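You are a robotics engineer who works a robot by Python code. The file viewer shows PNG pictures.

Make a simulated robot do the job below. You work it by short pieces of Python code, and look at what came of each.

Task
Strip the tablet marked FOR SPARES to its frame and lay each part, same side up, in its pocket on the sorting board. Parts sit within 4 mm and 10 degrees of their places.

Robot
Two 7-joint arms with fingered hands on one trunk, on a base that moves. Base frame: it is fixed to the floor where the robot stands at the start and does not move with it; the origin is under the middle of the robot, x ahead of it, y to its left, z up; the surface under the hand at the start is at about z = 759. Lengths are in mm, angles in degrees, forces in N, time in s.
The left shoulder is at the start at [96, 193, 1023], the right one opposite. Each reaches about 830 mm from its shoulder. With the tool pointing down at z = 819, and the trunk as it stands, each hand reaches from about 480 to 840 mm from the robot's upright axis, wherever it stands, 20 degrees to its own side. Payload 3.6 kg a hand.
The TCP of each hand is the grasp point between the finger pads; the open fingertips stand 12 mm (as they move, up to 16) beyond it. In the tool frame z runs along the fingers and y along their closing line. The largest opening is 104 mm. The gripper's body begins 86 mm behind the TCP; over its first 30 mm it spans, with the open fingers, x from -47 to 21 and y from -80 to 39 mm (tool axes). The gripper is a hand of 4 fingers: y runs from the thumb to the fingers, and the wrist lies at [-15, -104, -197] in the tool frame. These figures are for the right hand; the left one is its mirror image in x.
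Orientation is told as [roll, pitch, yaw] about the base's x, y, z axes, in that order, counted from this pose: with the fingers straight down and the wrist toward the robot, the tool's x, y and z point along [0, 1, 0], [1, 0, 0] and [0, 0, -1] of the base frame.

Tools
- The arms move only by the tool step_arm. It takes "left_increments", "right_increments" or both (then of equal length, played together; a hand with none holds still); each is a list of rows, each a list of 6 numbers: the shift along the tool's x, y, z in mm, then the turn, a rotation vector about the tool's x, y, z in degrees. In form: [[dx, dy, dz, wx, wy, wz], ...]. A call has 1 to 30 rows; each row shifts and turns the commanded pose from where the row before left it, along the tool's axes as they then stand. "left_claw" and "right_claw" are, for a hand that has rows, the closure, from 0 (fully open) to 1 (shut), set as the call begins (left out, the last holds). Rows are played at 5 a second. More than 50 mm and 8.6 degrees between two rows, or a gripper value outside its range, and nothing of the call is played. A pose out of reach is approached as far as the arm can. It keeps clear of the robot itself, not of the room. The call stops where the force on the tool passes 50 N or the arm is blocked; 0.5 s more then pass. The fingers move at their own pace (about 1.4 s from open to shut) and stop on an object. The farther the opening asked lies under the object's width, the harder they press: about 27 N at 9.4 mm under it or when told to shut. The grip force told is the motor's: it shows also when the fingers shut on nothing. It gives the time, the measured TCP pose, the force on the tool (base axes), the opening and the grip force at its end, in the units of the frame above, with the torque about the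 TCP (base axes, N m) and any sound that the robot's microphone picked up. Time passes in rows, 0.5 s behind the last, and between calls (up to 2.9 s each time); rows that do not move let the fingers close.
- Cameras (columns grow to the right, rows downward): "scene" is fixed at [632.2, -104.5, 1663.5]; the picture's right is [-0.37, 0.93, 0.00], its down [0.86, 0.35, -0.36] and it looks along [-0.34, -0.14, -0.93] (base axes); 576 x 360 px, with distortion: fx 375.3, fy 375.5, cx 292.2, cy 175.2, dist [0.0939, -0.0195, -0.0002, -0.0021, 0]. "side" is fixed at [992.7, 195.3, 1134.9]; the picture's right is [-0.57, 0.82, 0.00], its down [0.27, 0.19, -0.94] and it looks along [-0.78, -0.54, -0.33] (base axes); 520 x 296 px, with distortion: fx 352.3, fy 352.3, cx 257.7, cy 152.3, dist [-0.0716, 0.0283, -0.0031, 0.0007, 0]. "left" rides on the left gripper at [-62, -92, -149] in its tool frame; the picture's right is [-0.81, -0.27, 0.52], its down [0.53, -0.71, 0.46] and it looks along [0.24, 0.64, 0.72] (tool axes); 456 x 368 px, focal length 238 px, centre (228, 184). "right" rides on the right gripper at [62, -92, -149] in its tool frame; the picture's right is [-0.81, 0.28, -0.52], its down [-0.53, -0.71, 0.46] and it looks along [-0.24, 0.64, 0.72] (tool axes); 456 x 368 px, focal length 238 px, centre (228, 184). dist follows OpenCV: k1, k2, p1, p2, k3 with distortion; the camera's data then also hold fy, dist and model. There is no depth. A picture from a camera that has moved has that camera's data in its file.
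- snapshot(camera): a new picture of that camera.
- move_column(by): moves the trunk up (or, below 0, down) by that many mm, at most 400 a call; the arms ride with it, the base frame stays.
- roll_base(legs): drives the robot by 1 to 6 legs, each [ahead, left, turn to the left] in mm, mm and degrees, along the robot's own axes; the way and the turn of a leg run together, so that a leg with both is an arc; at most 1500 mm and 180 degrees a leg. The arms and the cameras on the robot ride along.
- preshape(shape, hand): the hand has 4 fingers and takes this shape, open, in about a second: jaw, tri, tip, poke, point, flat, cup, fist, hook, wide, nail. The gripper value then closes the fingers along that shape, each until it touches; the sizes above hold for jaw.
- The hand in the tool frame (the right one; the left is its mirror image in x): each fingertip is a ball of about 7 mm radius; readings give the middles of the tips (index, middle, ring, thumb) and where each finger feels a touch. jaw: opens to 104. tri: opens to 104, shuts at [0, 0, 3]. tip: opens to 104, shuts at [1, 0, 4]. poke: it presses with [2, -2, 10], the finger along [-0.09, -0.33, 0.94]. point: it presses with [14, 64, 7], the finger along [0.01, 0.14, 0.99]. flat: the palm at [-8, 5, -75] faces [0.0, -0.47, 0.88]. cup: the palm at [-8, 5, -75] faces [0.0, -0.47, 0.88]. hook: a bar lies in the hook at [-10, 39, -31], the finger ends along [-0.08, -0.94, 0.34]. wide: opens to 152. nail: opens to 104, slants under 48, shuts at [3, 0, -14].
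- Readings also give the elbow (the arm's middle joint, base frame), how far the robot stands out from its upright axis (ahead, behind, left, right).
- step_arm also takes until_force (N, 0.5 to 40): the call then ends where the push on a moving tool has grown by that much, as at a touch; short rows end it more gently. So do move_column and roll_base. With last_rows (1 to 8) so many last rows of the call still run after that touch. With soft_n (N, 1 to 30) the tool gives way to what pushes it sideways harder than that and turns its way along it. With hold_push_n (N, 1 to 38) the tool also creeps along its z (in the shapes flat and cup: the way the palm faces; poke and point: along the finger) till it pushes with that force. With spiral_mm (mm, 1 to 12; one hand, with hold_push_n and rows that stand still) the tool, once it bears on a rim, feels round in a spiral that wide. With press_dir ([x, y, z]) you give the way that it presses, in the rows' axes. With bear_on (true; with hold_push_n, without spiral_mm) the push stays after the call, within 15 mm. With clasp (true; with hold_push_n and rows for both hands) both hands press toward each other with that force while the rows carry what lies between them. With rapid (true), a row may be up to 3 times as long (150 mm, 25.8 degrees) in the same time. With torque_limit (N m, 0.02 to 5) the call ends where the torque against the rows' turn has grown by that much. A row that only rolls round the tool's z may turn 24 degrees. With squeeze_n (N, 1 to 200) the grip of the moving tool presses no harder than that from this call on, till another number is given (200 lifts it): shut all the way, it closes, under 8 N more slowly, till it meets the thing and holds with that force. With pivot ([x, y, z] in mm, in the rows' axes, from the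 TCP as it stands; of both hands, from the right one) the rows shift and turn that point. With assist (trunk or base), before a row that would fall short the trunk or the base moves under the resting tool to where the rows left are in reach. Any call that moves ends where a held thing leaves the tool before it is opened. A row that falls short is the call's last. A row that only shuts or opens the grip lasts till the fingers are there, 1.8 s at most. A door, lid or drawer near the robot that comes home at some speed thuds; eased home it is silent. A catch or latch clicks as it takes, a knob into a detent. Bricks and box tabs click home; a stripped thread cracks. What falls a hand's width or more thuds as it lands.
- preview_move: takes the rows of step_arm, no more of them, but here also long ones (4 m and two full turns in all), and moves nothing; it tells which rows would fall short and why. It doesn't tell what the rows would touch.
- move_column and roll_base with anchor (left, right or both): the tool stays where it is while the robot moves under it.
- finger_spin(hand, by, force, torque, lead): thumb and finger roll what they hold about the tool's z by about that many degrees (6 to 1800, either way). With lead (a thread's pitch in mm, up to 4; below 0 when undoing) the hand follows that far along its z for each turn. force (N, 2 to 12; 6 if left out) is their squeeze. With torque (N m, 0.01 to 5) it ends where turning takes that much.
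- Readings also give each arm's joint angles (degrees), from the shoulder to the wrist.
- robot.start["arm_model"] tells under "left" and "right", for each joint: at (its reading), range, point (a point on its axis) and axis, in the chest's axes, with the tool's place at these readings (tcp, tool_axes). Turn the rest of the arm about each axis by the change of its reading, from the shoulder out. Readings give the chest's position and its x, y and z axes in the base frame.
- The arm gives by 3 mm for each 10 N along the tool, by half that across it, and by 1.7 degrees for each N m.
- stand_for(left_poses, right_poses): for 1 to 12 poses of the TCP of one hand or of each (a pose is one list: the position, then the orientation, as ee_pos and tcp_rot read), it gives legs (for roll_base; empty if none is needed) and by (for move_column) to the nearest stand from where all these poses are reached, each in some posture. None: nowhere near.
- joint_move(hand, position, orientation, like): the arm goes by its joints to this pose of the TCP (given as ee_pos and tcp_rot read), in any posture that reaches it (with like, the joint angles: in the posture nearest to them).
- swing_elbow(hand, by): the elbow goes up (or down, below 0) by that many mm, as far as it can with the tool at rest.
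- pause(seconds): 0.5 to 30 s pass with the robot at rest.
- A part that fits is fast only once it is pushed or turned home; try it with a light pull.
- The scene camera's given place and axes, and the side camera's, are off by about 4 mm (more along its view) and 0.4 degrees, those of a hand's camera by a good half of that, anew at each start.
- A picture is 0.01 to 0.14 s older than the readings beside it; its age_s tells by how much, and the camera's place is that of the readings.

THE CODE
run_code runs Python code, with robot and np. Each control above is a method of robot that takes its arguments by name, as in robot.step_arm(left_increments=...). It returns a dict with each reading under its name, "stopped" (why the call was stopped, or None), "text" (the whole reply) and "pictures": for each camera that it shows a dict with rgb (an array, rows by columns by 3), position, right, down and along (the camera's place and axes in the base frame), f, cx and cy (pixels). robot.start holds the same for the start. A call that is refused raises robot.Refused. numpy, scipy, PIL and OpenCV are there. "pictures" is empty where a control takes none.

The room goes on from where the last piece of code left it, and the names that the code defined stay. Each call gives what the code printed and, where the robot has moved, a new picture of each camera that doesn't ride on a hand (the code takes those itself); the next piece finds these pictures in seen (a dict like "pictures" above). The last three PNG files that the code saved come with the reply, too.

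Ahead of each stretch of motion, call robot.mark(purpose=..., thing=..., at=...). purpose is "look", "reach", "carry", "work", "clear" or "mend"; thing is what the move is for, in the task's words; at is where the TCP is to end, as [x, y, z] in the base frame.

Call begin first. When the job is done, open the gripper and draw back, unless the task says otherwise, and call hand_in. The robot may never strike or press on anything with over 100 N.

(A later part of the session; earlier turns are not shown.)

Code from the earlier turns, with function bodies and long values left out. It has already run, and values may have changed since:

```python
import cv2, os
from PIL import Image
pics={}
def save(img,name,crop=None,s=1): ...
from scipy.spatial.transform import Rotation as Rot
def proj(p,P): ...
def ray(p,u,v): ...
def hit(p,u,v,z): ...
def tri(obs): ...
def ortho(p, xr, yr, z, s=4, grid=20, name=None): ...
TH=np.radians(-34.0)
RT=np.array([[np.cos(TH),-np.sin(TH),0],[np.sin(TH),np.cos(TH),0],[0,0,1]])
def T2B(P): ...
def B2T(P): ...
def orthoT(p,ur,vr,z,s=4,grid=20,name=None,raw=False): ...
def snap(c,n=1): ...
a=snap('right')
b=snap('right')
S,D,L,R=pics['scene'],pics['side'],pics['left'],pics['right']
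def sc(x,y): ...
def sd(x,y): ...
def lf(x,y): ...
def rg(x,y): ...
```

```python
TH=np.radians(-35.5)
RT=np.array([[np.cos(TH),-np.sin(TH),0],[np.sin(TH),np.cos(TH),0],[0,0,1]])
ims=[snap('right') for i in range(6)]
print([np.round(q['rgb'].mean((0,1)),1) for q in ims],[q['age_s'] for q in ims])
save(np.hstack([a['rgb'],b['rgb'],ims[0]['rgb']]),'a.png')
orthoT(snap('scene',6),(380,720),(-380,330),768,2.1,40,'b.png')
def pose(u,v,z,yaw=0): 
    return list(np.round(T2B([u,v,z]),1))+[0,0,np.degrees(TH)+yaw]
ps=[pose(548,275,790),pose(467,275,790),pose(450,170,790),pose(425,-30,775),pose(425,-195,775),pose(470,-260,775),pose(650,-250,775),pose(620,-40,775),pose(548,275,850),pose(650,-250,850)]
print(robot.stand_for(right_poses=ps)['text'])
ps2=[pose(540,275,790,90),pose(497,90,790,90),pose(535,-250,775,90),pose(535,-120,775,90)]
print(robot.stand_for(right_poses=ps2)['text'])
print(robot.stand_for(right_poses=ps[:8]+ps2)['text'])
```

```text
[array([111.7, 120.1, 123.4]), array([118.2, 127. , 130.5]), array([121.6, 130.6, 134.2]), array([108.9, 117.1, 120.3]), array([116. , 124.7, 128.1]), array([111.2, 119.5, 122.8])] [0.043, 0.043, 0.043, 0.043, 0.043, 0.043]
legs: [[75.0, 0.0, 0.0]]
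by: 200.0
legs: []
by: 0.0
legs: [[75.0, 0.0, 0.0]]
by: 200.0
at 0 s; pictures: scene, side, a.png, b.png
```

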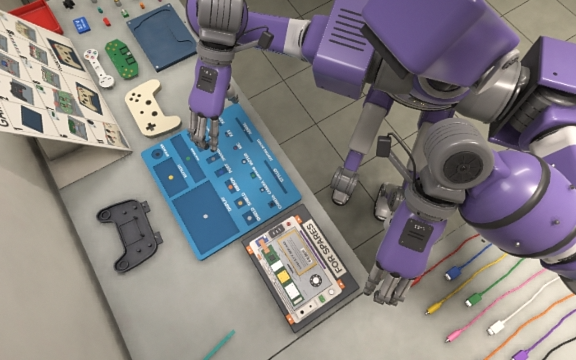

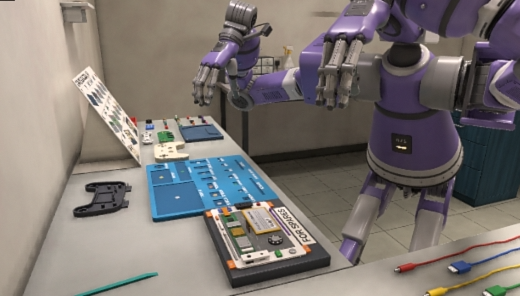

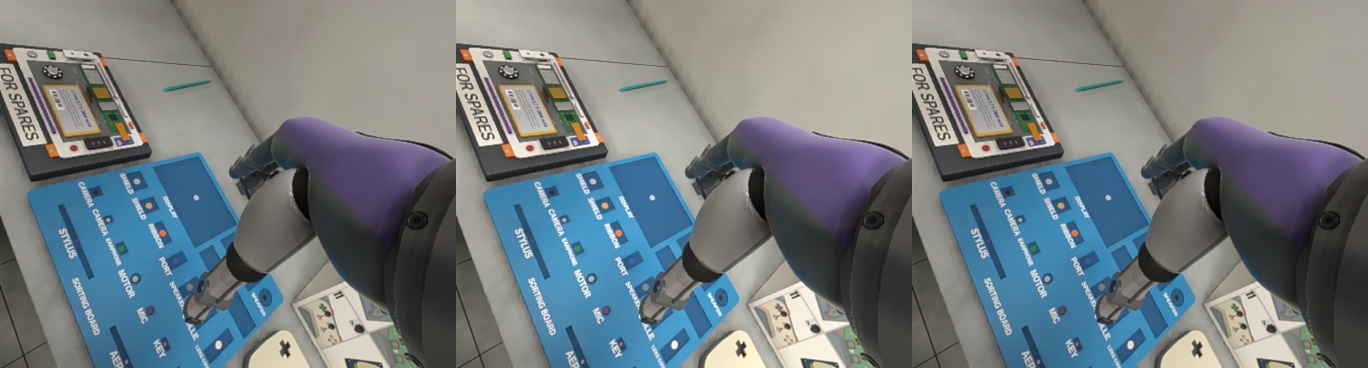

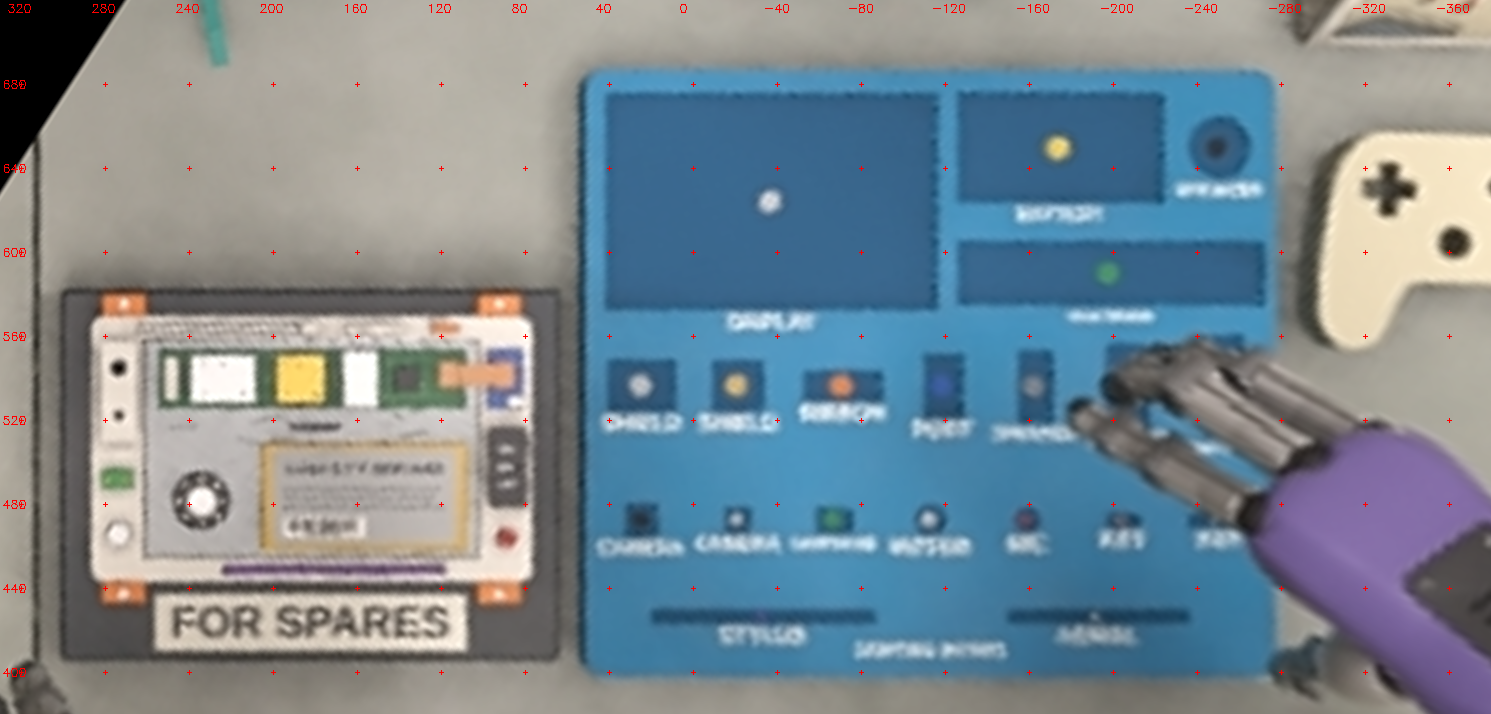

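```python
from scipy.optimize import least_squares
AM=robot.start['arm_model']
R0=np.array([[0,1,0],[1,0,0],[0,0,-1.]]).T
def rpy2R(r): return Rot.from_euler('xyz',r,degrees=True).as_matrix()@R0
def R2rpy(Rm): return Rot.from_matrix(Rm@R0.T).as_euler('xyz',degrees=True)
def rod(a,t):
    K=np.array([[0,-a[2],a[1]],[a[2],0,-a[0]],[-a[1],a[0],0]]); return np.eye(3)+np.sin(t)*K+(1-np.cos(t))*K@K
def fk(h,q):
    m=AM[h]; Rm=np.eye(3); t=np.zeros(3); pts=[]
    for i in range(7):
        a=np.array(m['axis'][i]);a=a/np.linalg.norm(a);p=np.array(m['point'][i])
        pts.append(Rm@p+t)
        Ri=rod(a,np.radians(q[i]-m['at'][i])); t=t+Rm@(p-Ri@p); Rm=Rm@Ri
    return Rm@np.array(m['tcp'])+t, Rm@np.array(m['tool_axes']).T, pts
def ik(h,P,Rm,cp,cR,q0,w=0.3):
    rg_=np.array(AM[h]['range']); mid=rg_.mean(1); half=(rg_[:,1]-rg_[:,0])/2
    Pc=cR.T@(P-cp); Rc=cR.T@Rm
    def f(q):
        p,r,_=fk(h,q)
        return np.r_[p-Pc,200*Rot.from_matrix(Rc.T@r).as_rotvec(),w*((q-mid)/half)**4*3]
    s=least_squares(f,np.clip(q0,rg_[:,0]+1,rg_[:,1]-1),bounds=(rg_[:,0],rg_[:,1]),max_nfev=40)
    q=s.x; p,r,pts=fk(h,q)
    return q,np.linalg.norm(s.fun[:6]),np.minimum(q-rg_[:,0],rg_[:,1]-q).min(),cR@pts[3]+cp
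cp0=np.array(robot.start['chest position']);cR0=np.array(robot.start['chest axes']).T
q0=np.array(robot.start['right_joint angles'])
p,r,pts=fk('right',q0);print(cR0@p+cp0,cR0@pts[3]+cp0)
PS=[(548,275,785,0),(467,275,785,0),(450,170,785,0),(425,-30,770,0),(425,-195,770,0),(470,-260,770,0),(650,-250,770,0),(620,-40,770,0),(467,275,850,0),(425,-30,830,0),(535,275,790,90),(497,90,790,90),(535,-250,770,90),(535,-250,830,90)]
import time;t0=time.time()
for bu,bv,hd in [(0,0,0),(0,0,-35.5),(-80,100,-35.5),(-80,100,-15),(-80,200,-35.5),(-50,50,-10)]:
    Rz=Rot.from_euler('z',hd,degrees=True).as_matrix(); cp=T2B([bu,bv,0])+Rz@cp0; cR=Rz@cR0
    print(bu,bv,hd)
    for u,v,z,y in PS:
        q,e,m,el=ik('right',T2B([u,v,z]),rpy2R([0,0,-35.5+y]),cp,cR,q0)
        print('  ',(u,v,z,y),np.round(q),round(e,1),round(m),np.round(B2T(el)))
print(time.time()-t0)
```

```text
[ 327.25345397 -379.30909401  973.62783691] [  74.47339052 -495.3         943.78738351]
0 0 0
   (548, 275, 785, 0) [-59. 147.  90. 103.  48. -93. 104.] 23.4 0 [500. -59. 995.]
   (467, 275, 785, 0) [-60. 147.  90. 116.  50. -98. 115.] 38.8 0 [499. -60. 992.]
   (450, 170, 785, 0) [-41. 145.  68. 131.  60. -97. 133.] 0.0 2 [ 499.  -74. 1071.]
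   (425, -30, 770, 0) [  60.   65.  -29.  144.   48. -115.   89.] 66.5 0 [ 417. -279.  901.]
   (425, -195, 770, 0) [  1.  20.  70. 144.  57. -99.  15.] 45.0 0 [ 141. -302.  788.]
   (470, -260, 770, 0) [ -9.  23.  73. 142.  53. -87.  16.] 0.0 2 [ 121. -332.  823.]
   (650, -250, 770, 0) [  5.  54.  51. 109.  49. -78.  24.] 0.0 35 [ 288. -359.  873.]
   (620, -40, 770, 0) [ 51.  78. -19. 124.  43. -82.  74.] 0.0 20 [ 403. -322.  958.]
   (467, 275, 850, 0) [-49. 147.  90. 117.  60. -99. 115.] 38.6 0 [ 500.  -59. 1044.]
   (425, -30, 830, 0) [ 19. 125.  14. 144.  81. -70. 106.] 68.1 0 [ 404. -257. 1191.]
   (535, 275, 790, 90) [-37. 141.  60.  94. 107. -33.  -8.] 0.1 6 [ 498.  -99. 1080.]
   (497, 90, 790, 90) [ 73.  72. -36. 124.  86. -63. -12.] 0.0 20 [ 429. -289.  946.]
   (535, -250, 770, 90) [-21.  59.  67.  96. 111. -87. -75.] 0.0 28 [ 264. -395.  941.]
   (535, -250, 830, 90) [-28.  62.  80.  97. 116. -92. -70.] 0.0 23 [ 270. -399.  967.]
0 0 -35.5
   (548, 275, 785, 0) [-66. 147.  88. 117.  32. -48.  97.] 228.0 0 [ 367. -338.  961.]
   (467, 275, 785, 0) [-66. 147.  87. 125.  33. -52. 102.] 220.5 0 [ 366. -338.  960.]
   (450, 170, 785, 0) [-66. 147.  89. 129.  37. -67. 100.] 140.6 0 [ 367. -338.  961.]
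   (425, -30, 770, 0) [ -66.  147.   89.  138.   40. -100.  100.] 5.1 0 [ 367. -338.  961.]
   (425, -195, 770, 0) [-14. 123.  30. 144.  40. -58. 101.] 7.6 0 [ 254. -445. 1121.]
   (470, -260, 770, 0) [-11. 109.  30. 134.  45. -52.  79.] 0.0 10 [ 200. -483. 1082.]
   (650, -250, 770, 0) [-29. 136.  42.  92.  71. -35.  63.] 0.0 11 [ 324. -394. 1102.]
   (620, -40, 770, 0) [-62. 147.  90. 101.  46. -71.  75.] 20.2 0 [ 371. -338.  983.]
   (467, 275, 850, 0) [-59. 147.  90. 127.  41. -54. 101.] 219.4 0 [ 372. -338.  994.]
   (425, -30, 830, 0) [-52. 147.  90. 139.  55. -98. 103.] 5.8 0 [ 374. -338. 1029.]
   (535, 275, 790, 90) [-66. 147.  89. 110.  77. -22.  -8.] 195.1 0 [ 367. -338.  961.]
   (497, 90, 790, 90) [-61. 147.  90. 106.  94. -44. -21.] 45.7 0 [ 371. -338.  988.]
   (535, -250, 770, 90) [ 98.  56. -57.  84. 108. -82. -68.] 0.0 33 [ 274. -438.  943.]
   (535, -250, 830, 90) [-29. 124.  55.  85. 142. -66. -79.] 0.1 22 [ 280. -439. 1086.]
-80 100 -35.5
   (548, 275, 785, 0) [-65. 147.  90. 108.  36. -50.  88.] 167.7 0 [ 288. -238.  966.]
   (467, 275, 785, 0) [-66. 147.  90. 117.  36. -58.  93.] 150.8 0 [ 287. -238.  962.]
   (450, 170, 785, 0) [-63. 147.  90. 119.  42. -73.  90.] 73.5 0 [ 290. -238.  978.]
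   (425, -30, 770, 0) [-38. 133.  60. 129.  47. -67.  95.] 0.0 14 [ 243. -304. 1072.]
   (425, -195, 770, 0) [ -8. 112.  25. 125.  51. -44.  71.] 0.0 19 [ 123. -379. 1095.]
   (470, -260, 770, 0) [ -9. 112.  25. 109.  66. -35.  51.] 0.0 35 [ 126. -378. 1092.]
   (650, -250, 770, 0) [-39. 142.  43.  55. 117. -30.  10.] 0.0 5 [ 273. -267. 1065.]
   (620, -40, 770, 0) [-59. 147.  89.  78.  57. -60.  54.] 0.6 0 [ 292. -238.  994.]
   (467, 275, 850, 0) [-56. 147.  90. 119.  46. -59.  93.] 149.6 0 [ 293. -238. 1012.]
   (425, -30, 830, 0) [-25. 133.  59. 130.  59. -66.  91.] 0.0 14 [ 228. -303. 1119.]
   (535, 275, 790, 90) [-63. 147.  90.  98.  95. -29. -29.] 145.7 0 [ 289. -238.  975.]
   (497, 90, 790, 90) [-58. 147.  90.  85. 112. -56. -46.] 16.7 0 [ 293. -238. 1001.]
   (535, -250, 770, 90) [ -55.  141.   74.   27.  141.  -90. -105.] 0.0 6 [ 277. -265. 1006.]
   (535, -250, 830, 90) [ -50.  140.   79.   30.  135.  -95. -100.] 0.0 7 [ 272. -273. 1033.]
-80 100 -15
   (548, 275, 785, 0) [-59. 147.  90.  98.  46. -77.  90.] 42.1 0 [387. -87. 993.]
   (467, 275, 785, 0) [-60. 147.  90. 112.  46. -86. 100.] 39.0 0 [387. -87. 990.]
   (450, 170, 785, 0) [-41. 141.  68. 123.  54. -84. 111.] 0.0 6 [ 379. -119. 1069.]
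   (425, -30, 770, 0) [  2. 104.  16. 142.  41. -68.  96.] 0.0 2 [ 250. -303. 1076.]
   (425, -195, 770, 0) [ -3.  50.  51. 132.  52. -79.  28.] 0.0 12 [  71. -322.  873.]
   (470, -260, 770, 0) [  3.  53.  51. 115.  56. -76.  15.] 0.0 29 [  96. -321.  872.]
   (650, -250, 770, 0) [ 73.  73. -28.  72.  66. -58.  13.] 0.0 57 [ 258. -294.  953.]
   (620, -40, 770, 0) [-20. 124.  32.  97.  64. -41.  76.] 0.0 23 [ 324. -223. 1105.]
   (467, 275, 850, 0) [-50. 147.  90. 112.  56. -88.  99.] 38.6 0 [ 388.  -86. 1039.]
   (425, -30, 830, 0) [ 20. 104.  12. 144.  56. -72.  88.] 0.0 0 [ 230. -312. 1092.]
   (535, 275, 790, 90) [-58. 147.  90.  76. 106. -52. -33.] 10.3 0 [ 388.  -86. 1002.]
   (497, 90, 790, 90) [-35. 120.  59.  98. 125. -46. -49.] 0.0 27 [ 331. -227. 1064.]
   (535, -250, 770, 90) [ 88.  75. -45.  51. 115. -94. -96.] 0.0 21 [ 268. -292.  975.]
   (535, -250, 830, 90) [-23. 104.  47.  53. 140. -89. -99.] 0.0 24 [ 268. -294. 1053.]
-80 200 -35.5
   (548, 275, 785, 0) [-62. 147.  90. 106.  42. -60.  82.] 96.6 0 [ 290. -138.  979.]
   (467, 275, 785, 0) [-63. 147.  90. 117.  42. -70.  89.] 79.2 0 [ 290. -138.  978.]
   (450, 170, 785, 0) [-60. 147.  90. 118.  46. -85.  87.] 6.0 0 [ 292. -138.  989.]
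   (425, -30, 770, 0) [-22. 118.  42. 129.  47. -53.  83.] 0.0 15 [ 168. -259. 1088.]
   (425, -195, 770, 0) [ 10.  95.  12. 114.  66. -43.  37.] 0.0 30 [  56. -303. 1040.]
   (470, -260, 770, 0) [ -7. 104.  24.  94.  88. -33.  17.] 0.0 43 [  94. -293. 1066.]
   (650, -250, 770, 0) [-53. 142.  65.  26. 126. -44. -21.] 0.0 5 [ 277. -166. 1010.]
   (620, -40, 770, 0) [-38. 142.  52.  77.  79. -37.  50.] 0.0 5 [ 271. -168. 1074.]
   (467, 275, 850, 0) [-52. 147.  90. 118.  52. -71.  89.] 78.5 0 [ 294. -138. 1029.]
   (425, -30, 830, 0) [-11. 117.  42. 130.  60. -56.  75.] 0.0 14 [ 149. -262. 1114.]
   (535, 275, 790, 90) [-60. 147.  90.  90. 106. -41. -40.] 81.0 0 [ 292. -138.  989.]
   (497, 90, 790, 90) [-44. 141.  69.  80. 134. -56. -66.] 0.0 6 [ 275. -167. 1053.]
   (535, -250, 770, 90) [ -55.  141.   55.   11.  157.  -94. -120.] 29.9 6 [ 274. -169.  998.]
   (535, -250, 830, 90) [ -49.  141.   61.   11.  149. -100. -116.] 28.6 6 [ 275. -170. 1028.]
-50 50 -10
   (548, 275, 785, 0) [-59. 147.  90. 101.  46. -81.  96.] 44.6 0 [432. -95. 993.]
   (467, 275, 785, 0) [-60. 147.  90. 114.  47. -89. 105.] 48.5 0 [431. -95. 990.]
   (450, 170, 785, 0) [-43. 145.  70. 125.  56. -90. 118.] 0.0 2 [ 429. -110. 1063.]
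   (425, -30, 770, 0) [  2. 120.  12. 144.  47. -64. 113.] 22.9 0 [ 339. -275. 1138.]
   (425, -195, 770, 0) [-10.  43.  55. 144.  48. -82.  34.] 0.0 0 [  90. -352.  865.]
   (470, -260, 770, 0) [ -7.  45.  60. 128.  54. -78.  21.] 0.0 16 [ 106. -354.  866.]
   (650, -250, 770, 0) [ 30.  76.  12.  90.  61. -61.  26.] 0.0 54 [ 269. -349.  951.]
   (620, -40, 770, 0) [-15. 119.  29. 108.  57. -49.  86.] 0.0 28 [ 365. -260. 1105.]
   (467, 275, 850, 0) [-50. 147.  90. 114.  57. -90. 105.] 48.2 0 [ 433.  -95. 1040.]
   (425, -30, 830, 0) [ 18. 119.  12. 144.  65. -66. 100.] 26.2 0 [ 305. -293. 1163.]
   (535, 275, 790, 90) [-57. 147.  90.  79. 101. -52. -23.] 0.9 0 [ 432.  -95. 1004.]
   (497, 90, 790, 90) [-30. 117.  53. 108. 118. -40. -36.] 0.0 30 [ 377. -255. 1073.]
   (535, -250, 770, 90) [ 18.  79.  23.  75. 115. -87. -84.] 0.0 28 [ 261. -357.  966.]
   (535, -250, 830, 90) [ 18.  81.  32.  76. 115. -95. -79.] 0.0 20 [ 264. -358.  981.]
11.651875495910645
at 0 s; pictures: none, as the robot has not moved
```

```python
qn=np.array([70,40,-30,110,50,-70,60.])
def survey(bu,bv,hd,cpl,cRl,verbose=False):
    Rz=Rot.from_euler('z',hd,degrees=True).as_matrix(); cp=T2B([bu,bv,0])+Rz@cpl; cR=Rz@cRl
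    out=[]
    for u,v,z,y in PS:
        q,e,m,el=ik('right',T2B([u,v,z]),rpy2R([0,0,-35.5+y]),cp,cR,qn)
        if verbose: print('  ',(u,v,z,y),np.round(q),round(e,1),round(m),np.round(B2T(el)))
        out.append(round(m) if e<1 else -round(e))
    print(bu,bv,hd,out)
for st in [(-80,100,-35.5),(-80,150,-35.5),(-100,100,-20),(-100,150,-20),(-100,50,-10),(-100,50,0),(-120,100,-10)]: survey(*st,cp0,cR0)
print('raised')
cR1=Rot.from_euler('y',15,degrees=True).as_matrix(); cp1=np.array([30,0,1225.])
for st in [(61,43,0),(0,100,-20),(50,150,-35.5),(30,100,-10)]: survey(*st,cp1,cR1)
survey(-100,100,-20,cp0,cR0,True)
survey(30,100,-10,cp1,cR1,True)
```

```text
-80 100 -35.5 [11, 16, 23, 15, 19, 35, 50, 38, 16, 14, 10, 43, 19, 16]
-80 150 -35.5 [21, 25, 17, 15, 24, 42, 43, 43, 25, 13, 22, 42, -12, -10]
-100 100 -20 [28, 19, 20, 9, 17, 34, 47, 36, 19, 7, 39, 45, 19, 15]
-100 150 -20 [17, 16, 19, 9, 23, 41, 50, 41, 21, 8, 45, 43, -8, -6]
-100 50 -10 [18, 18, 15, 4, 10, 25, 47, 35, 12, 2, 47, 46, 26, 24]
-100 50 0 [24, 17, 16, -4, 9, 26, 47, 41, 19, -8, 47, 42, 25, 18]
-120 100 -10 [22, 23, 18, 7, 19, 36, 51, 39, 6, 6, 46, 42, 14, 9]
raised
61 43 0 [23, 15, 11, 8, 13, 20, 51, 35, 9, -17, 55, 32, 0, 17]
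0 100 -20 [28, 28, 25, 21, 27, 41, 58, 60, 18, 11, 34, 57, 33, 33]
50 150 -35.5 [22, 24, 27, 20, 30, 45, 53, 60, 17, 11, 25, 51, 10, 29]
30 100 -10 [30, 20, 19, 13, 21, 35, 68, 46, 16, 2, 49, 43, 42, 22]
   (548, 275, 785, 0) [113.  11. -75.  74.  38. -87.  74.] 0.0 28 [346. -11. 954.]
   (467, 275, 785, 0) [115.  15. -83.  94.  42. -96.  90.] 0.0 19 [350. -29. 965.]
   (450, 170, 785, 0) [116.  34. -86. 115.  45. -95.  93.] 0.0 20 [ 345. -134.  975.]
   (425, -30, 770, 0) [ 80.  72. -52. 135.  41. -84.  74.] 0.0 9 [ 214. -313.  949.]
   (425, -195, 770, 0) [  8.  61.  35. 127.  51. -76.  34.] 0.0 17 [  75. -343.  892.]
   (470, -260, 770, 0) [ 16.  61.  34. 110.  56. -73.  18.] 0.0 34 [  95. -337.  886.]
   (650, -250, 770, 0) [ 83.  54. -19.  62.  50. -68.   3.] 0.0 47 [ 262. -256.  911.]
   (620, -40, 770, 0) [ 87.  46. -37.  87.  38. -79.  38.] 0.0 36 [ 285. -213.  892.]
   (467, 275, 850, 0) [127.  15. -86.  94.  54. -96.  91.] 0.0 19 [ 356.  -29. 1028.]
   (425, -30, 830, 0) [100.  74. -59. 137.  53. -88.  74.] 0.0 7 [ 223. -315.  986.]
   (535, 275, 790, 90) [113.  16. -67.  56.  91. -69. -41.] 0.0 39 [350. -37. 959.]
   (497, 90, 790, 90) [105.  49. -64.  88. 100. -70. -42.] 0.0 45 [ 307. -216.  952.]
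   (535, -250, 770, 90) [ 108.   62.  -64.   37.  113.  -96. -100.] 0.0 19 [ 274. -269.  980.]
   (535, -250, 830, 90) [ 119.   64.  -72.   39.  116. -100.  -96.] 0.0 15 [ 272. -275. 1011.]
-100 100 -20 [28, 19, 20, 9, 17, 34, 47, 36, 19, 7, 39, 45, 19, 15]
   (548, 275, 785, 0) [ 55.  16. -62.  84.   6. -85.  81.] 0.0 30 [373. -20. 995.]
   (467, 275, 785, 0) [ 44.  13. -59.  97.  -5. -95.  81.] 0.0 20 [326. -26. 957.]
   (450, 170, 785, 0) [ 38.  33. -61. 116.  -1. -96.  86.] 0.0 19 [ 331. -134.  972.]
   (425, -30, 770, 0) [ 15.  71. -55. 131.  -4. -72. 102.] 0.0 13 [ 295. -304. 1093.]
   (425, -195, 770, 0) [ 29.  97. -87. 123. -24. -44. 133.] 0.0 21 [ 292. -335. 1227.]
   (470, -260, 770, 0) [ 46.  99. -99. 109. -28. -28. 137.] 0.0 35 [ 279. -341. 1235.]
   (650, -250, 770, 0) [  5.  67.  -9.  76.  54. -32.  27.] 0.0 68 [ 287. -307. 1090.]
   (620, -40, 770, 0) [ 34.  61. -45.  98.  22. -55.  71.] 0.0 46 [ 337. -259. 1068.]
   (467, 275, 850, 0) [ 76.  22. -89. 105.  26. -99. 107.] 0.0 16 [ 432.  -20. 1073.]
   (425, -30, 830, 0) [ 14.  77. -48. 142.   4. -77. 100.] 0.0 2 [ 303. -315. 1129.]
   (535, 275, 790, 90) [ 56.  26. -52.  76.  67. -57. -35.] 0.0 49 [ 393.  -71. 1014.]
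   (497, 90, 790, 90) [ 37.  57. -45. 101.  81. -49. -42.] 0.0 43 [ 346. -242. 1056.]
   (535, -250, 770, 90) [   9.   67.   -9.   57.  117.  -73. -109.] 0.0 42 [ 294. -304. 1093.]
   (535, -250, 830, 90) [  -4.   85.  -15.   68.  142.  -64. -111.] 0.0 22 [ 306. -326. 1180.]
30 100 -10 [30, 20, 19, 13, 21, 35, 68, 46, 16, 2, 49, 43, 42, 22]
at 0 s; pictures: none, as the robot has not moved
```

```python
orthoT(S,(-300,900),(-700,800),759,0.8,100,'a.png')
orthoT(S,(-500,700),(-600,900),30,0.8,100,'b.png')
save(D['rgb'],'c.png',None,2.5)
```

```text
at 0 s; pictures: a.png, b.png, c.png
```

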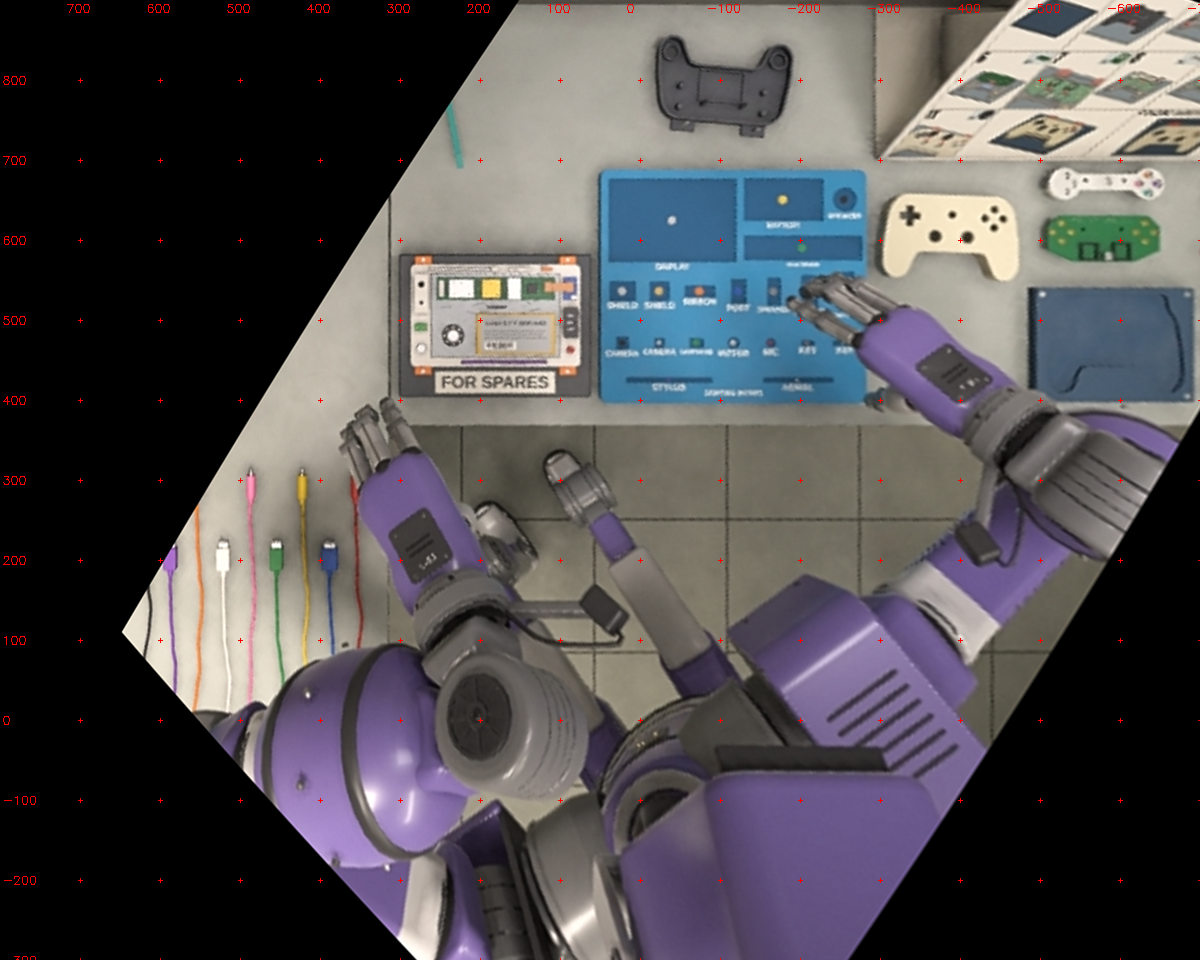

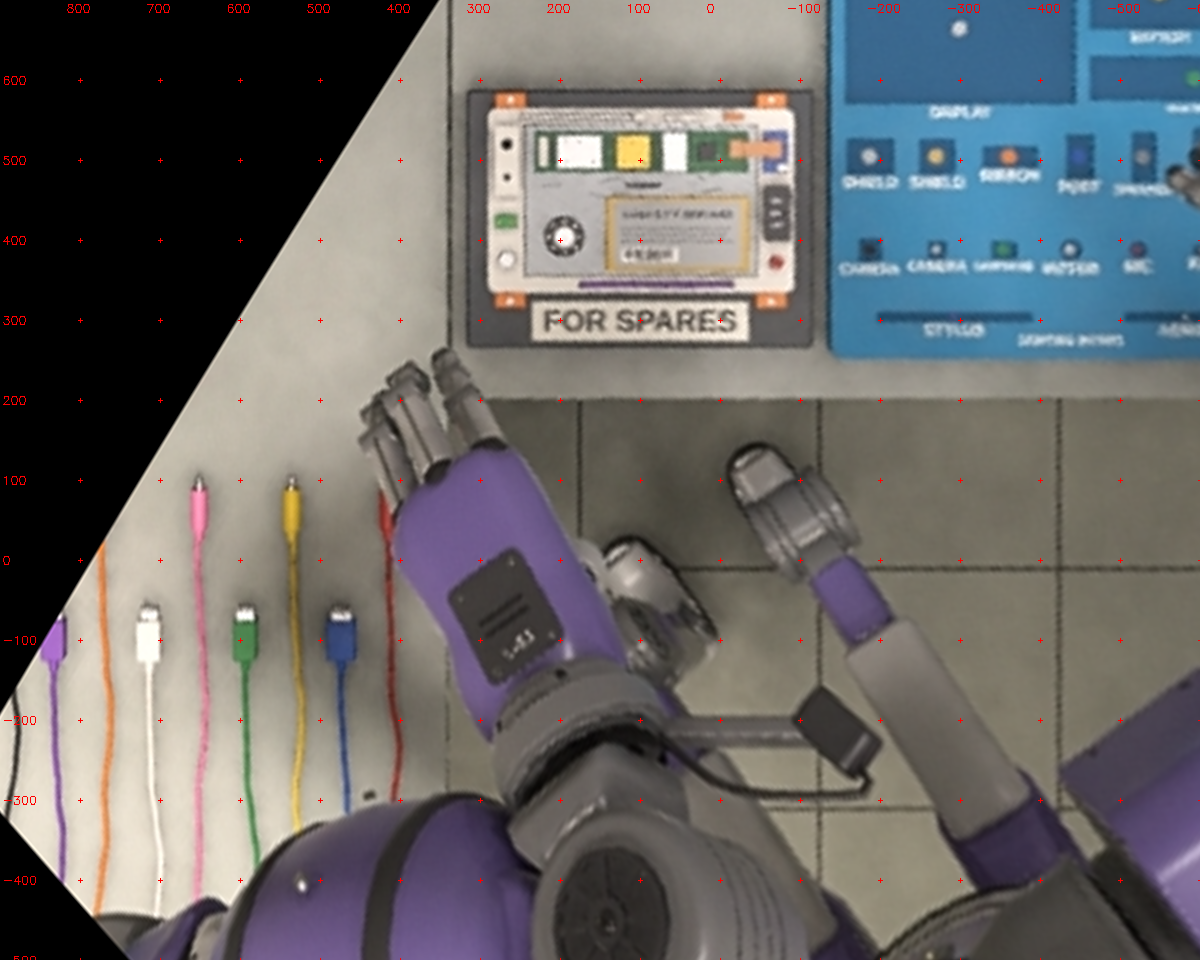

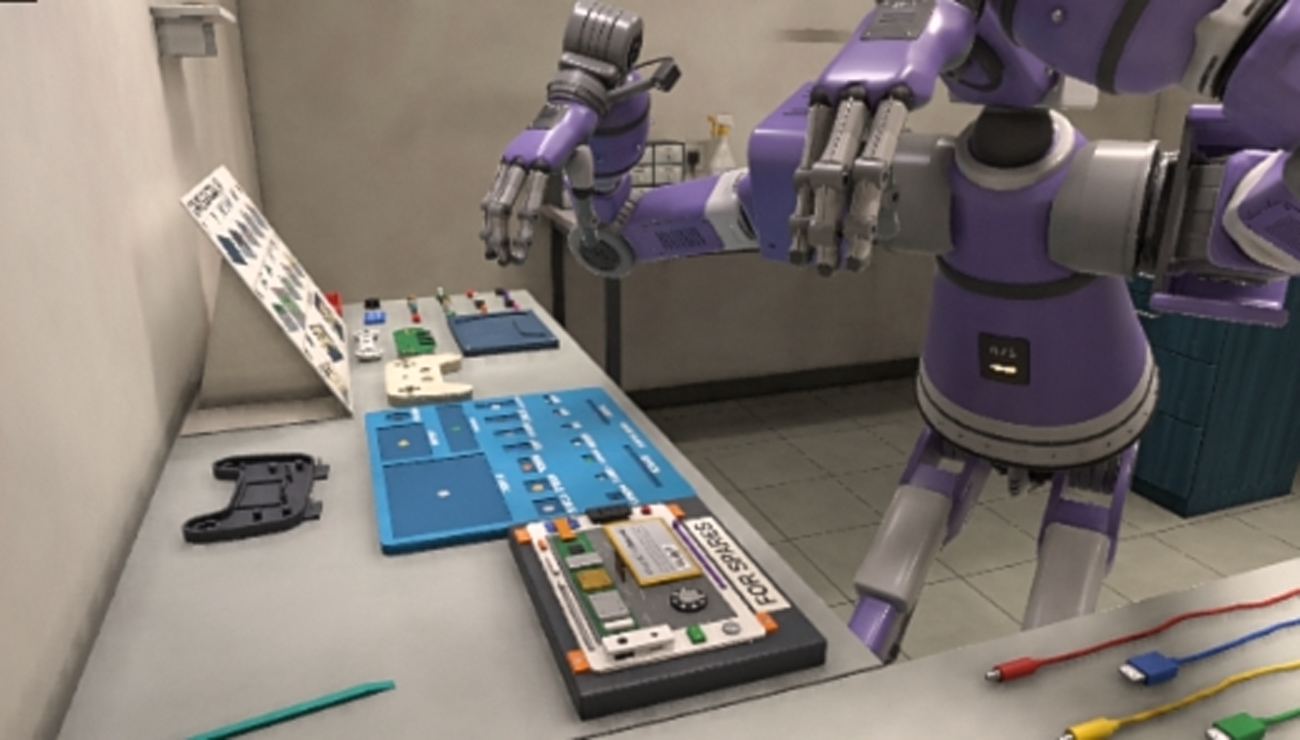

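```python
robot.mark(purpose='reach',thing='tablet marked FOR SPARES',at=[326,-380,973])
r=robot.move_column(by=200,anchor='right'); print(r['text'])
```

```text
t: 3.7
left_ee_pos: [486.3, -6.3, 1240.0]
left_tcp_rot: [0.0, 0.2, 0.0]
left_ft_force: [0.0, -0.4, 0.1]
left_ft_torque: [0.0, 0.05, -0.02]
left_width: 103.6
left_finger_force: 0.1
left_shape: jaw
left_fingertips: [[-5.4, 58.2, 3.0], [10.6, 58.8, 4.9], [28.2, 60.4, 0.4], [-0.2, -58.4, 1.9]]
left_joint angles: [122.0, 15.4, -58.6, 99.9, 64.7, -115.2, 71.2]
left_elbow: [358.0, 250.3, 1282.7]
right_ee_pos: [327.2, -380.2, 971.6]
right_tcp_rot: [0.1, 0.1, 0.0]
right_ft_force: [-0.5, 0.2, 0.0]
right_ft_torque: [0.02, -0.02, 0.0]
right_width: 103.8
right_finger_force: 0.1
right_shape: jaw
right_fingertips: [[6.7, 58.6, 2.6], [-10.4, 59.0, 3.7], [-27.9, 58.5, 0.0], [0.1, -58.2, 1.4]]
right_joint angles: [-3.9, 42.4, 44.7, 138.9, 57.5, -87.7, 9.7]
right_elbow: [-22.3, -415.6, 1019.2]
trunk travel left (down, up): [-450.0, 86.0]
robot x, y, heading: [-0.1, 4.7, -0.1]
stands out: [561.0, 260.0, 319.0, 492.0]
chest position: [38.8, -0.6, 1229.6]
chest axes: [[0.9189, 0.0, -0.3944], [0.0, 1.0, 0.0], [0.3944, 0.0, 0.9189]]
at 4 s; pictures: scene, side
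```

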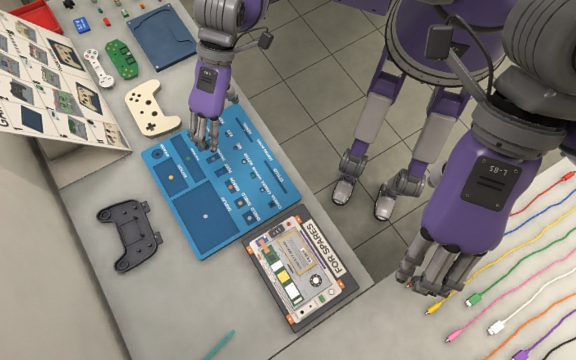

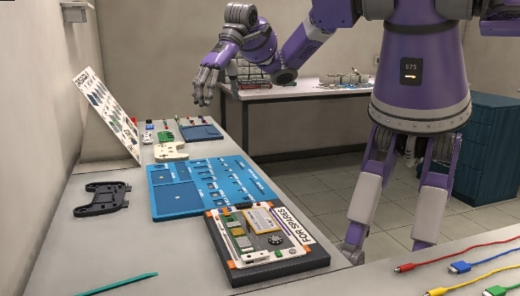

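```python
cp1=np.array(r['chest position']);cR1=np.array(r['chest axes']).T
qn=np.array([40,40,-30,110,20,-70,60.])
for st in [(0,0,0),(-40,0,0),(-40,50,0),(0,50,0),(-40,50,-10),(-40,100,-10),(0,80,-10),(-30,80,-15),(-60,60,-15),(-30,100,-20),(-20,100,-30)]: survey(*st,cp1,cR1)
survey(-30,80,-15,cp1,cR1,True)
```

```text
0 0 0 [36, 22, 21, 15, 15, 26, 60, 48, 15, 5, 46, 46, 22, 40]
-40 0 0 [35, 28, 24, 20, 20, 32, 71, 53, 19, 11, 43, 56, 46, 39]
-40 50 0 [37, 25, 24, 18, 24, 25, 65, 56, 16, 8, 52, 53, 38, 35]
0 50 0 [30, 22, 21, 13, 19, 18, 63, 46, 11, 3, 56, 43, 29, 36]
-40 50 -10 [31, 29, 26, 22, 26, 39, 60, 55, 23, 13, 35, 60, 36, 35]
-40 100 -10 [40, 27, 27, 21, 30, 45, 52, 58, 19, 12, 45, 58, 10, 30]
0 80 -10 [34, 23, 24, 16, 23, 27, 70, 52, 15, 6, 46, 49, 37, 36]
-30 80 -15 [29, 31, 27, 22, 28, 42, 56, 57, 28, 13, 35, 60, 31, 33]
-60 60 -15 [23, 29, 29, 28, 31, 45, 46, 59, 32, 19, -2, 58, -3, 32]
-30 100 -20 [28, 32, 28, 25, 31, 45, 48, 59, 27, 15, 30, 57, -3, 30]
-20 100 -30 [13, 20, 30, 28, 33, 47, 41, 49, 22, 19, -1, 51, -10, 28]
   (548, 275, 785, 0) [ 74.   6. -69.  61.  13. -73.  78.] 0.0 29 [ 3.290e+02 -1.000e+00  1.034e+03]
   (467, 275, 785, 0) [ 75.  11. -82.  80.  16. -84.  93.] 0.0 31 [ 334.  -24. 1032.]
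   (450, 170, 785, 0) [ 40.  14. -41. 102. -11. -88.  61.] 0.0 27 [213. -98. 933.]
   (425, -30, 770, 0) [ 24.  55. -39. 122.   4. -71.  77.] 0.0 22 [ 200. -301. 1027.]
   (425, -195, 770, 0) [ -1.  87. -30. 116.  -0. -40. 104.] 0.0 28 [ 209. -369. 1182.]
   (470, -260, 770, 0) [-12.  51.  18. 102.  36. -43.  28.] 0.0 42 [  97. -343. 1050.]
   (650, -250, 770, 0) [ 42.  46.  -7.  58.  44. -46.   3.] 0.0 56 [ 262. -255. 1025.]
   (620, -40, 770, 0) [ 48.  40. -31.  81.  20. -58.  45.] 0.0 57 [ 275. -212. 1005.]
   (467, 275, 850, 0) [ 92.  14. -94.  89.  32. -87. 102.] 0.0 28 [ 376.  -23. 1105.]
   (425, -30, 830, 0) [ 30.  62. -40. 131.  12. -78.  79.] 0.0 13 [ 223. -316. 1061.]
   (535, 275, 790, 90) [ 78.  12. -60.  47.  80. -54. -52.] 0.0 35 [ 350.  -28. 1053.]
   (497, 90, 790, 90) [ 61.  45. -54.  84.  85. -55. -51.] 0.0 60 [ 313. -216. 1046.]
   (535, -250, 770, 90) [  56.   55.  -30.   33.  103.  -82. -112.] 0.0 31 [ 296. -267. 1074.]
   (535, -250, 830, 90) [  52.   64.  -30.   50.  109.  -82. -102.] 0.0 33 [ 275. -305. 1103.]
-30 80 -15 [29, 31, 27, 22, 28, 42, 56, 57, 28, 13, 35, 60, 31, 33]
at 4 s; pictures: none, as the robot has not moved
```

```python
LOG=[]; VIEWS={}
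VIEWS['start']=dict(p=snap('right',4),pos=np.array(r['right_ee_pos']),R=rpy2R(r['right_tcp_rot']))
robot.mark(purpose='reach',thing='parts of the tablet',at=[327,-380,972])
r=robot.preshape(shape='nail',hand='right')
ST={'r':r}
def brief(r,tag=''):
    P=B2T(r['right_ee_pos']); rp=np.array(r['right_tcp_rot'])
    print(tag,'t',r['t'],'uvz',np.round(P,1),'rpy',rp[:2],round(rp[2]+35.5,1),'F',np.round(B2T(r['right_ft_force']),1),'w',r['right_width'],'grip',r['right_finger_force'],'stop',r['stopped'])
    ex={k:v for k,v in r.items() if k not in robot.start}
    if ex: print('   ',ex)
print(r['text'])
p=snap('right',4); save(p['rgb'],'a.png',None,3)
save(snap('side',4)['rgb'],'b.png',(170,10,290,130),8)
```

```text
t: 4.6
left_ee_pos: [485.1, -5.8, 1240.3]
left_tcp_rot: [0.0, 0.1, 0.0]
left_ft_force: [0.2, -0.1, 0.8]
left_ft_torque: [-0.04, -0.01, 0.02]
left_width: 103.6
left_finger_force: 0.0
left_shape: jaw
left_fingertips: [[-5.4, 58.2, 3.0], [10.6, 58.8, 4.9], [28.2, 60.4, 0.4], [-0.2, -58.4, 1.9]]
left_joint angles: [122.0, 15.4, -58.6, 99.9, 64.7, -115.2, 71.1]
left_elbow: [358.1, 250.7, 1281.6]
right_ee_pos: [327.5, -379.9, 972.7]
right_tcp_rot: [0.1, 0.0, 0.0]
right_ft_force: [-0.3, 0.1, -0.1]
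right_ft_torque: [0.02, -0.02, -0.01]
right_width: 103.3
right_finger_force: 0.0
right_shape: nail
right_fingertips: [[0.1, 57.4, 3.5], [-9.0, -2.3, -42.1], [-24.9, -6.9, -49.8], [0.1, -58.2, 1.4]]
right_joint angles: [-3.9, 42.5, 44.8, 139.0, 57.5, -87.8, 9.7]
right_elbow: [-22.3, -415.6, 1019.2]
trunk travel left (down, up): [-450.0, 86.0]
robot x, y, heading: [-0.1, 4.7, -0.1]
stands out: [561.0, 260.0, 319.0, 492.0]
chest position: [38.8, -0.6, 1229.6]
chest axes: [[0.919, 0.0, -0.3943], [0.0, 1.0, 0.0], [0.3943, 0.0, 0.919]]
at 5 s; pictures: scene, side, a.png, b.png
```

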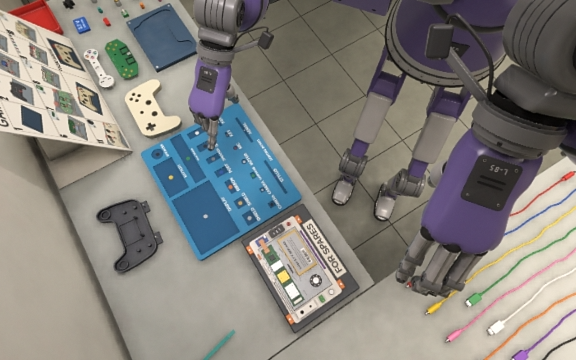

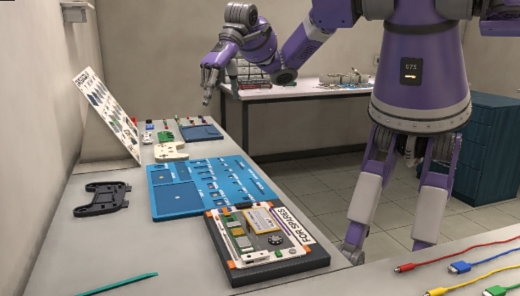

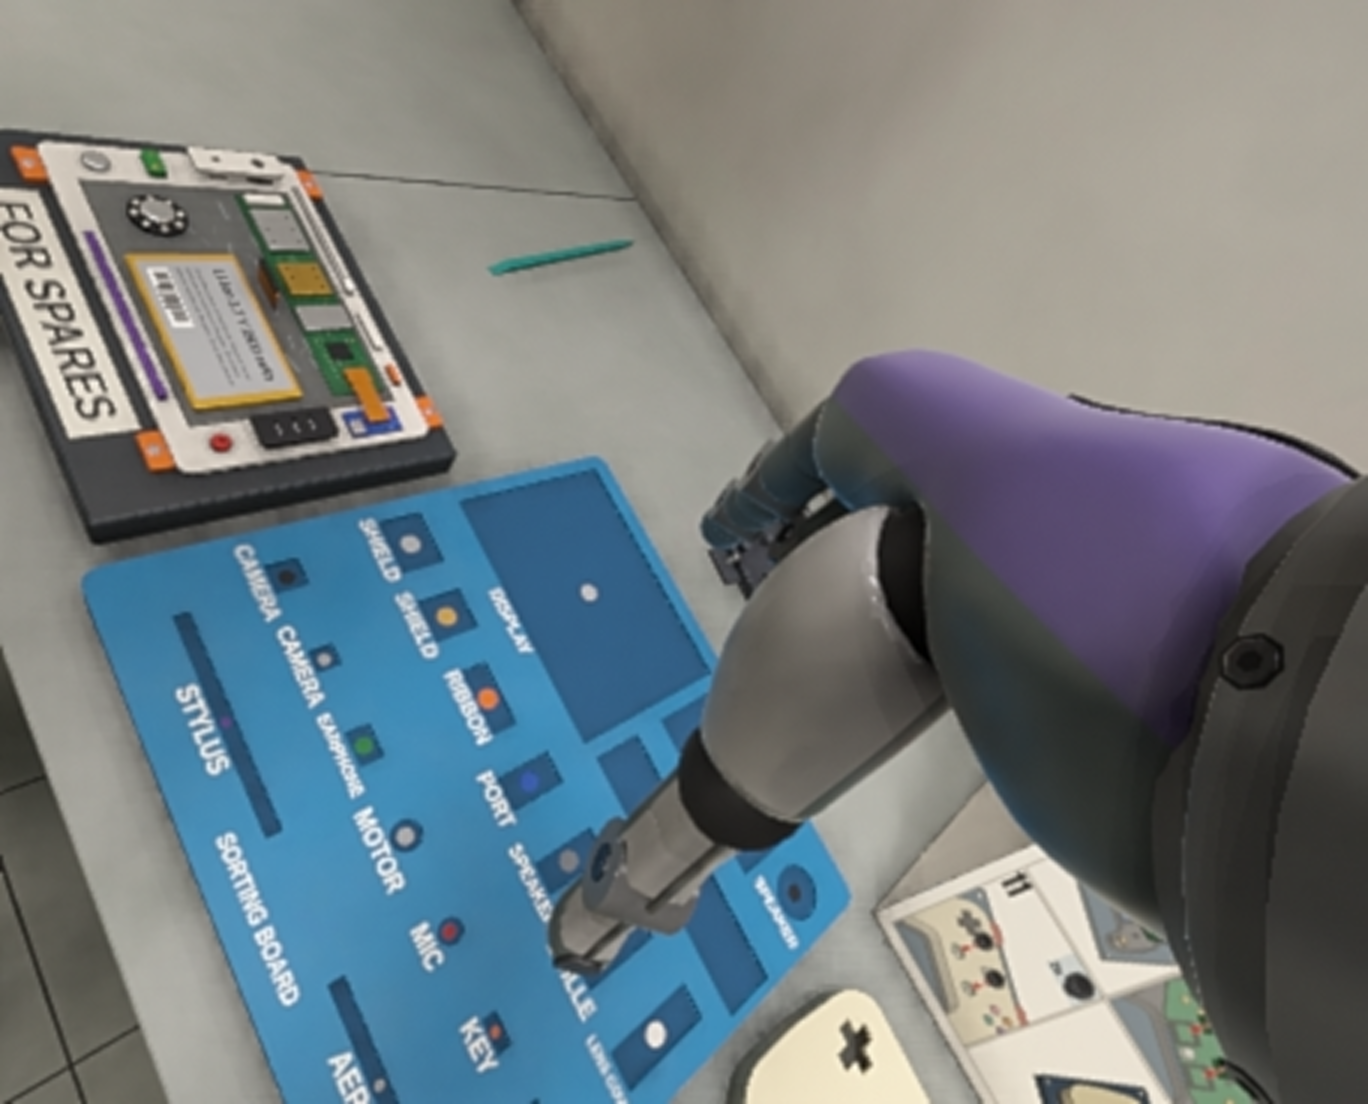

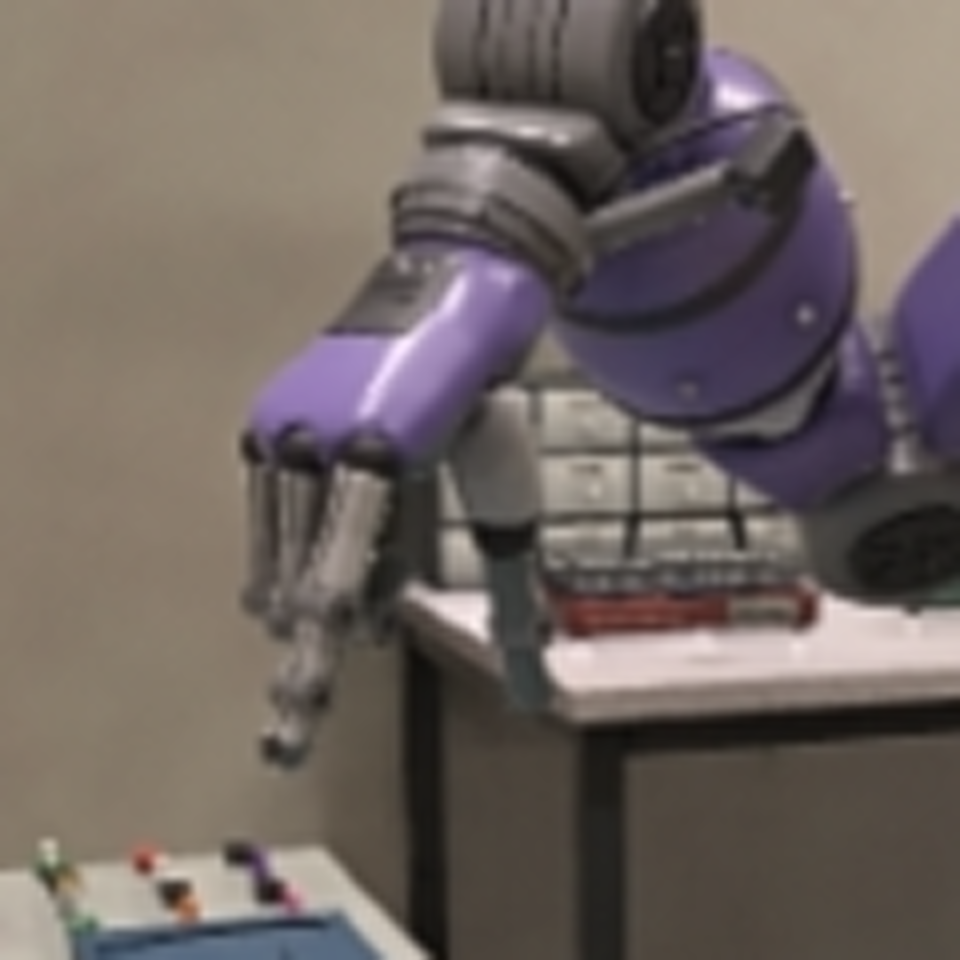

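```python
def TR(yaw=0,roll=0,pitch=0):
    # tool orientation given in the bench frame
    return RT@Rot.from_euler('xyz',[roll,pitch,yaw],degrees=True).as_matrix()@R0
def meas():
    r=ST['r']; return np.array(r['right_ee_pos']),rpy2R(r['right_tcp_rot'])
def rows_from(P0,Rm0,pts):
    rows=[];P,Rm=P0.copy(),Rm0.copy()
    for Pn,Rn in pts:
        rows.append(list(Rm.T@(Pn-P))+list(np.degrees(Rot.from_matrix(Rm.T@Rn).as_rotvec()))); P,Rm=Pn,Rn
    return [[round(float(x),3) for x in w] for w in rows]
def path(way,step=35,rstep=7,blend=20,start=None,ease=True):
    # way: list of (uvz, R or None); rounded corners, eased ends
    P0,Rm0=start if start else meas()
    Ps=[P0]+[T2B(w[0]) for w in way]; Rs=[Rm0]
    for w in way: Rs.append(Rs[-1] if w[1] is None else w[1])
    L=[max(np.linalg.norm(Ps[i+1]-Ps[i]),np.degrees(Rot.from_matrix(Rs[i].T@Rs[i+1]).magnitude())*step/rstep,1e-3) for i in range(len(way))]
    c=np.r_[0,np.cumsum(L)]; tot=c[-1]
    def at(s):
        s=np.clip(s,0,tot); i=min(np.searchsorted(c,s,side='right')-1,len(L)-1); f=(s-c[i])/L[i]
        return Ps[i]+(Ps[i+1]-Ps[i])*f, Rs[i]@Rot.from_rotvec(Rot.from_matrix(Rs[i].T@Rs[i+1]).as_rotvec()*f).as_matrix()
    n=max(1,int(np.ceil(tot/step)))
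    if ease and n>=2:
        n+=2; wts=np.ones(n); wts[0]=wts[-1]=0.35
        if n>=4: wts[1]=wts[-2]=0.7
    else: wts=np.ones(n)
    ss=np.cumsum(wts)/wts.sum()*tot
    pts=[]
    for s in ss:
        b=min(blend,s,tot-s)
        P=np.mean([at(s+k*b)[0] for k in np.linspace(-1,1,7)],0)
        pts.append((P,at(s)[1]))
    return rows_from(P0,Rm0,pts)
def step(rows,tag='',**kw):
    r=robot.step_arm(right_increments=rows,**kw); ST['r']=r; LOG.append((tag,rows,kw,{k:v for k,v in r.items() if k!='pictures'})); brief(r,tag); return r
def go(way,tag='',stp=35,blend=20,**kw):
    rows=path(way,step=stp,blend=blend)
    pv=robot.preview_move(right_increments=rows); ST['pv']=pv
    return step(rows,tag,**kw)
def mark(purpose,thing,uvz): robot.mark(purpose=purpose,thing=thing,at=[round(float(x),1) for x in T2B(uvz)])
def view(name,n=6):
    P,Rm=meas(); p=snap('right',n); VIEWS[name]=dict(p=p,pos=P,R=Rm,tips=np.array(ST['r']['right_fingertips']),w=ST['r']['right_width']); return p
print(robot.preview_move(right_increments=path([((530,-50,890),TR(0)),((540,108,850),TR(0))])))
mark('reach','ribbon of the tablet',(530,-50,890))
r=go([((530,-50,890),TR(0))],'pass',right_claw=0.62)
print(r['text'])
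p=view('v1'); save(p['rgb'],'a.png',None,3)
save(snap('side',4)['rgb'],'b.png',(130,40,290,200),7)
```

```text
{'stopped': None, 'text': 'every row is in reach\nright fingertips at the last pose, as now bent (base frame): [[549.0, -259.0, 847.0], [494.0, -230.0, 892.0], [482.0, -241.0, 900.0], [454.0, -191.0, 848.0]]', 'every row is in reach': '', 'right fingertips at the last pose, as now bent (base frame)': [[549.0, -259.0, 847.0], [494.0, -230.0, 892.0], [482.0, -241.0, 900.0], [454.0, -191.0, 848.0]], 'pictures': {}}
pass t 6.6 uvz [529.4 -50.6 891.4] rpy [-0.3 -0.1] -0.1 F [0.4 0.1 0.8] w 40.1 grip 0.1 stop None
    {"right joints allow a turn about the tool's z of": [30.0, -240.0]}
t: 6.6
left_ee_pos: [485.2, -5.7, 1240.6]
left_tcp_rot: [0.0, 0.1, 0.0]
left_ft_force: [0.3, -0.3, 0.6]
left_ft_torque: [-0.05, 0.01, -0.01]
left_width: 103.6
left_finger_force: 0.1
left_shape: jaw
left_fingertips: [[-5.4, 58.2, 3.0], [10.6, 58.8, 4.9], [28.2, 60.4, 0.4], [-0.2, -58.4, 1.9]]
left_joint angles: [122.1, 15.4, -58.6, 99.9, 64.7, -115.2, 71.1]
left_elbow: [360.6, 251.0, 1285.0]
right_ee_pos: [401.6, -348.6, 891.4]
right_tcp_rot: [-0.3, -0.1, -35.6]
right_ft_force: [0.4, -0.2, 0.8]
right_ft_torque: [0.03, 0.03, -0.04]
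right_width: 40.1
right_finger_force: 0.1
right_shape: nail
right_fingertips: [[1.9, 26.0, -14.1], [-9.8, -3.8, -47.4], [-24.9, -7.0, -55.5], [1.0, -28.4, -14.1]]
right_joint angles: [16.5, 36.2, 5.6, 131.2, 11.9, -96.0, 47.8]
right_elbow: [56.0, -376.2, 967.7]
right joints allow a turn about the tool's z of: [30.0, -240.0]
trunk travel left (down, up): [-450.0, 86.0]
robot x, y, heading: [-0.1, 4.7, -0.1]
stands out: [561.0, 260.0, 319.0, 453.0]
chest position: [38.9, -0.6, 1229.6]
chest axes: [[0.9189, 0.0, -0.3944], [0.0, 1.0, 0.0], [0.3944, 0.0, 0.9189]]
at 7 s; pictures: scene, side, a.png, b.png
```

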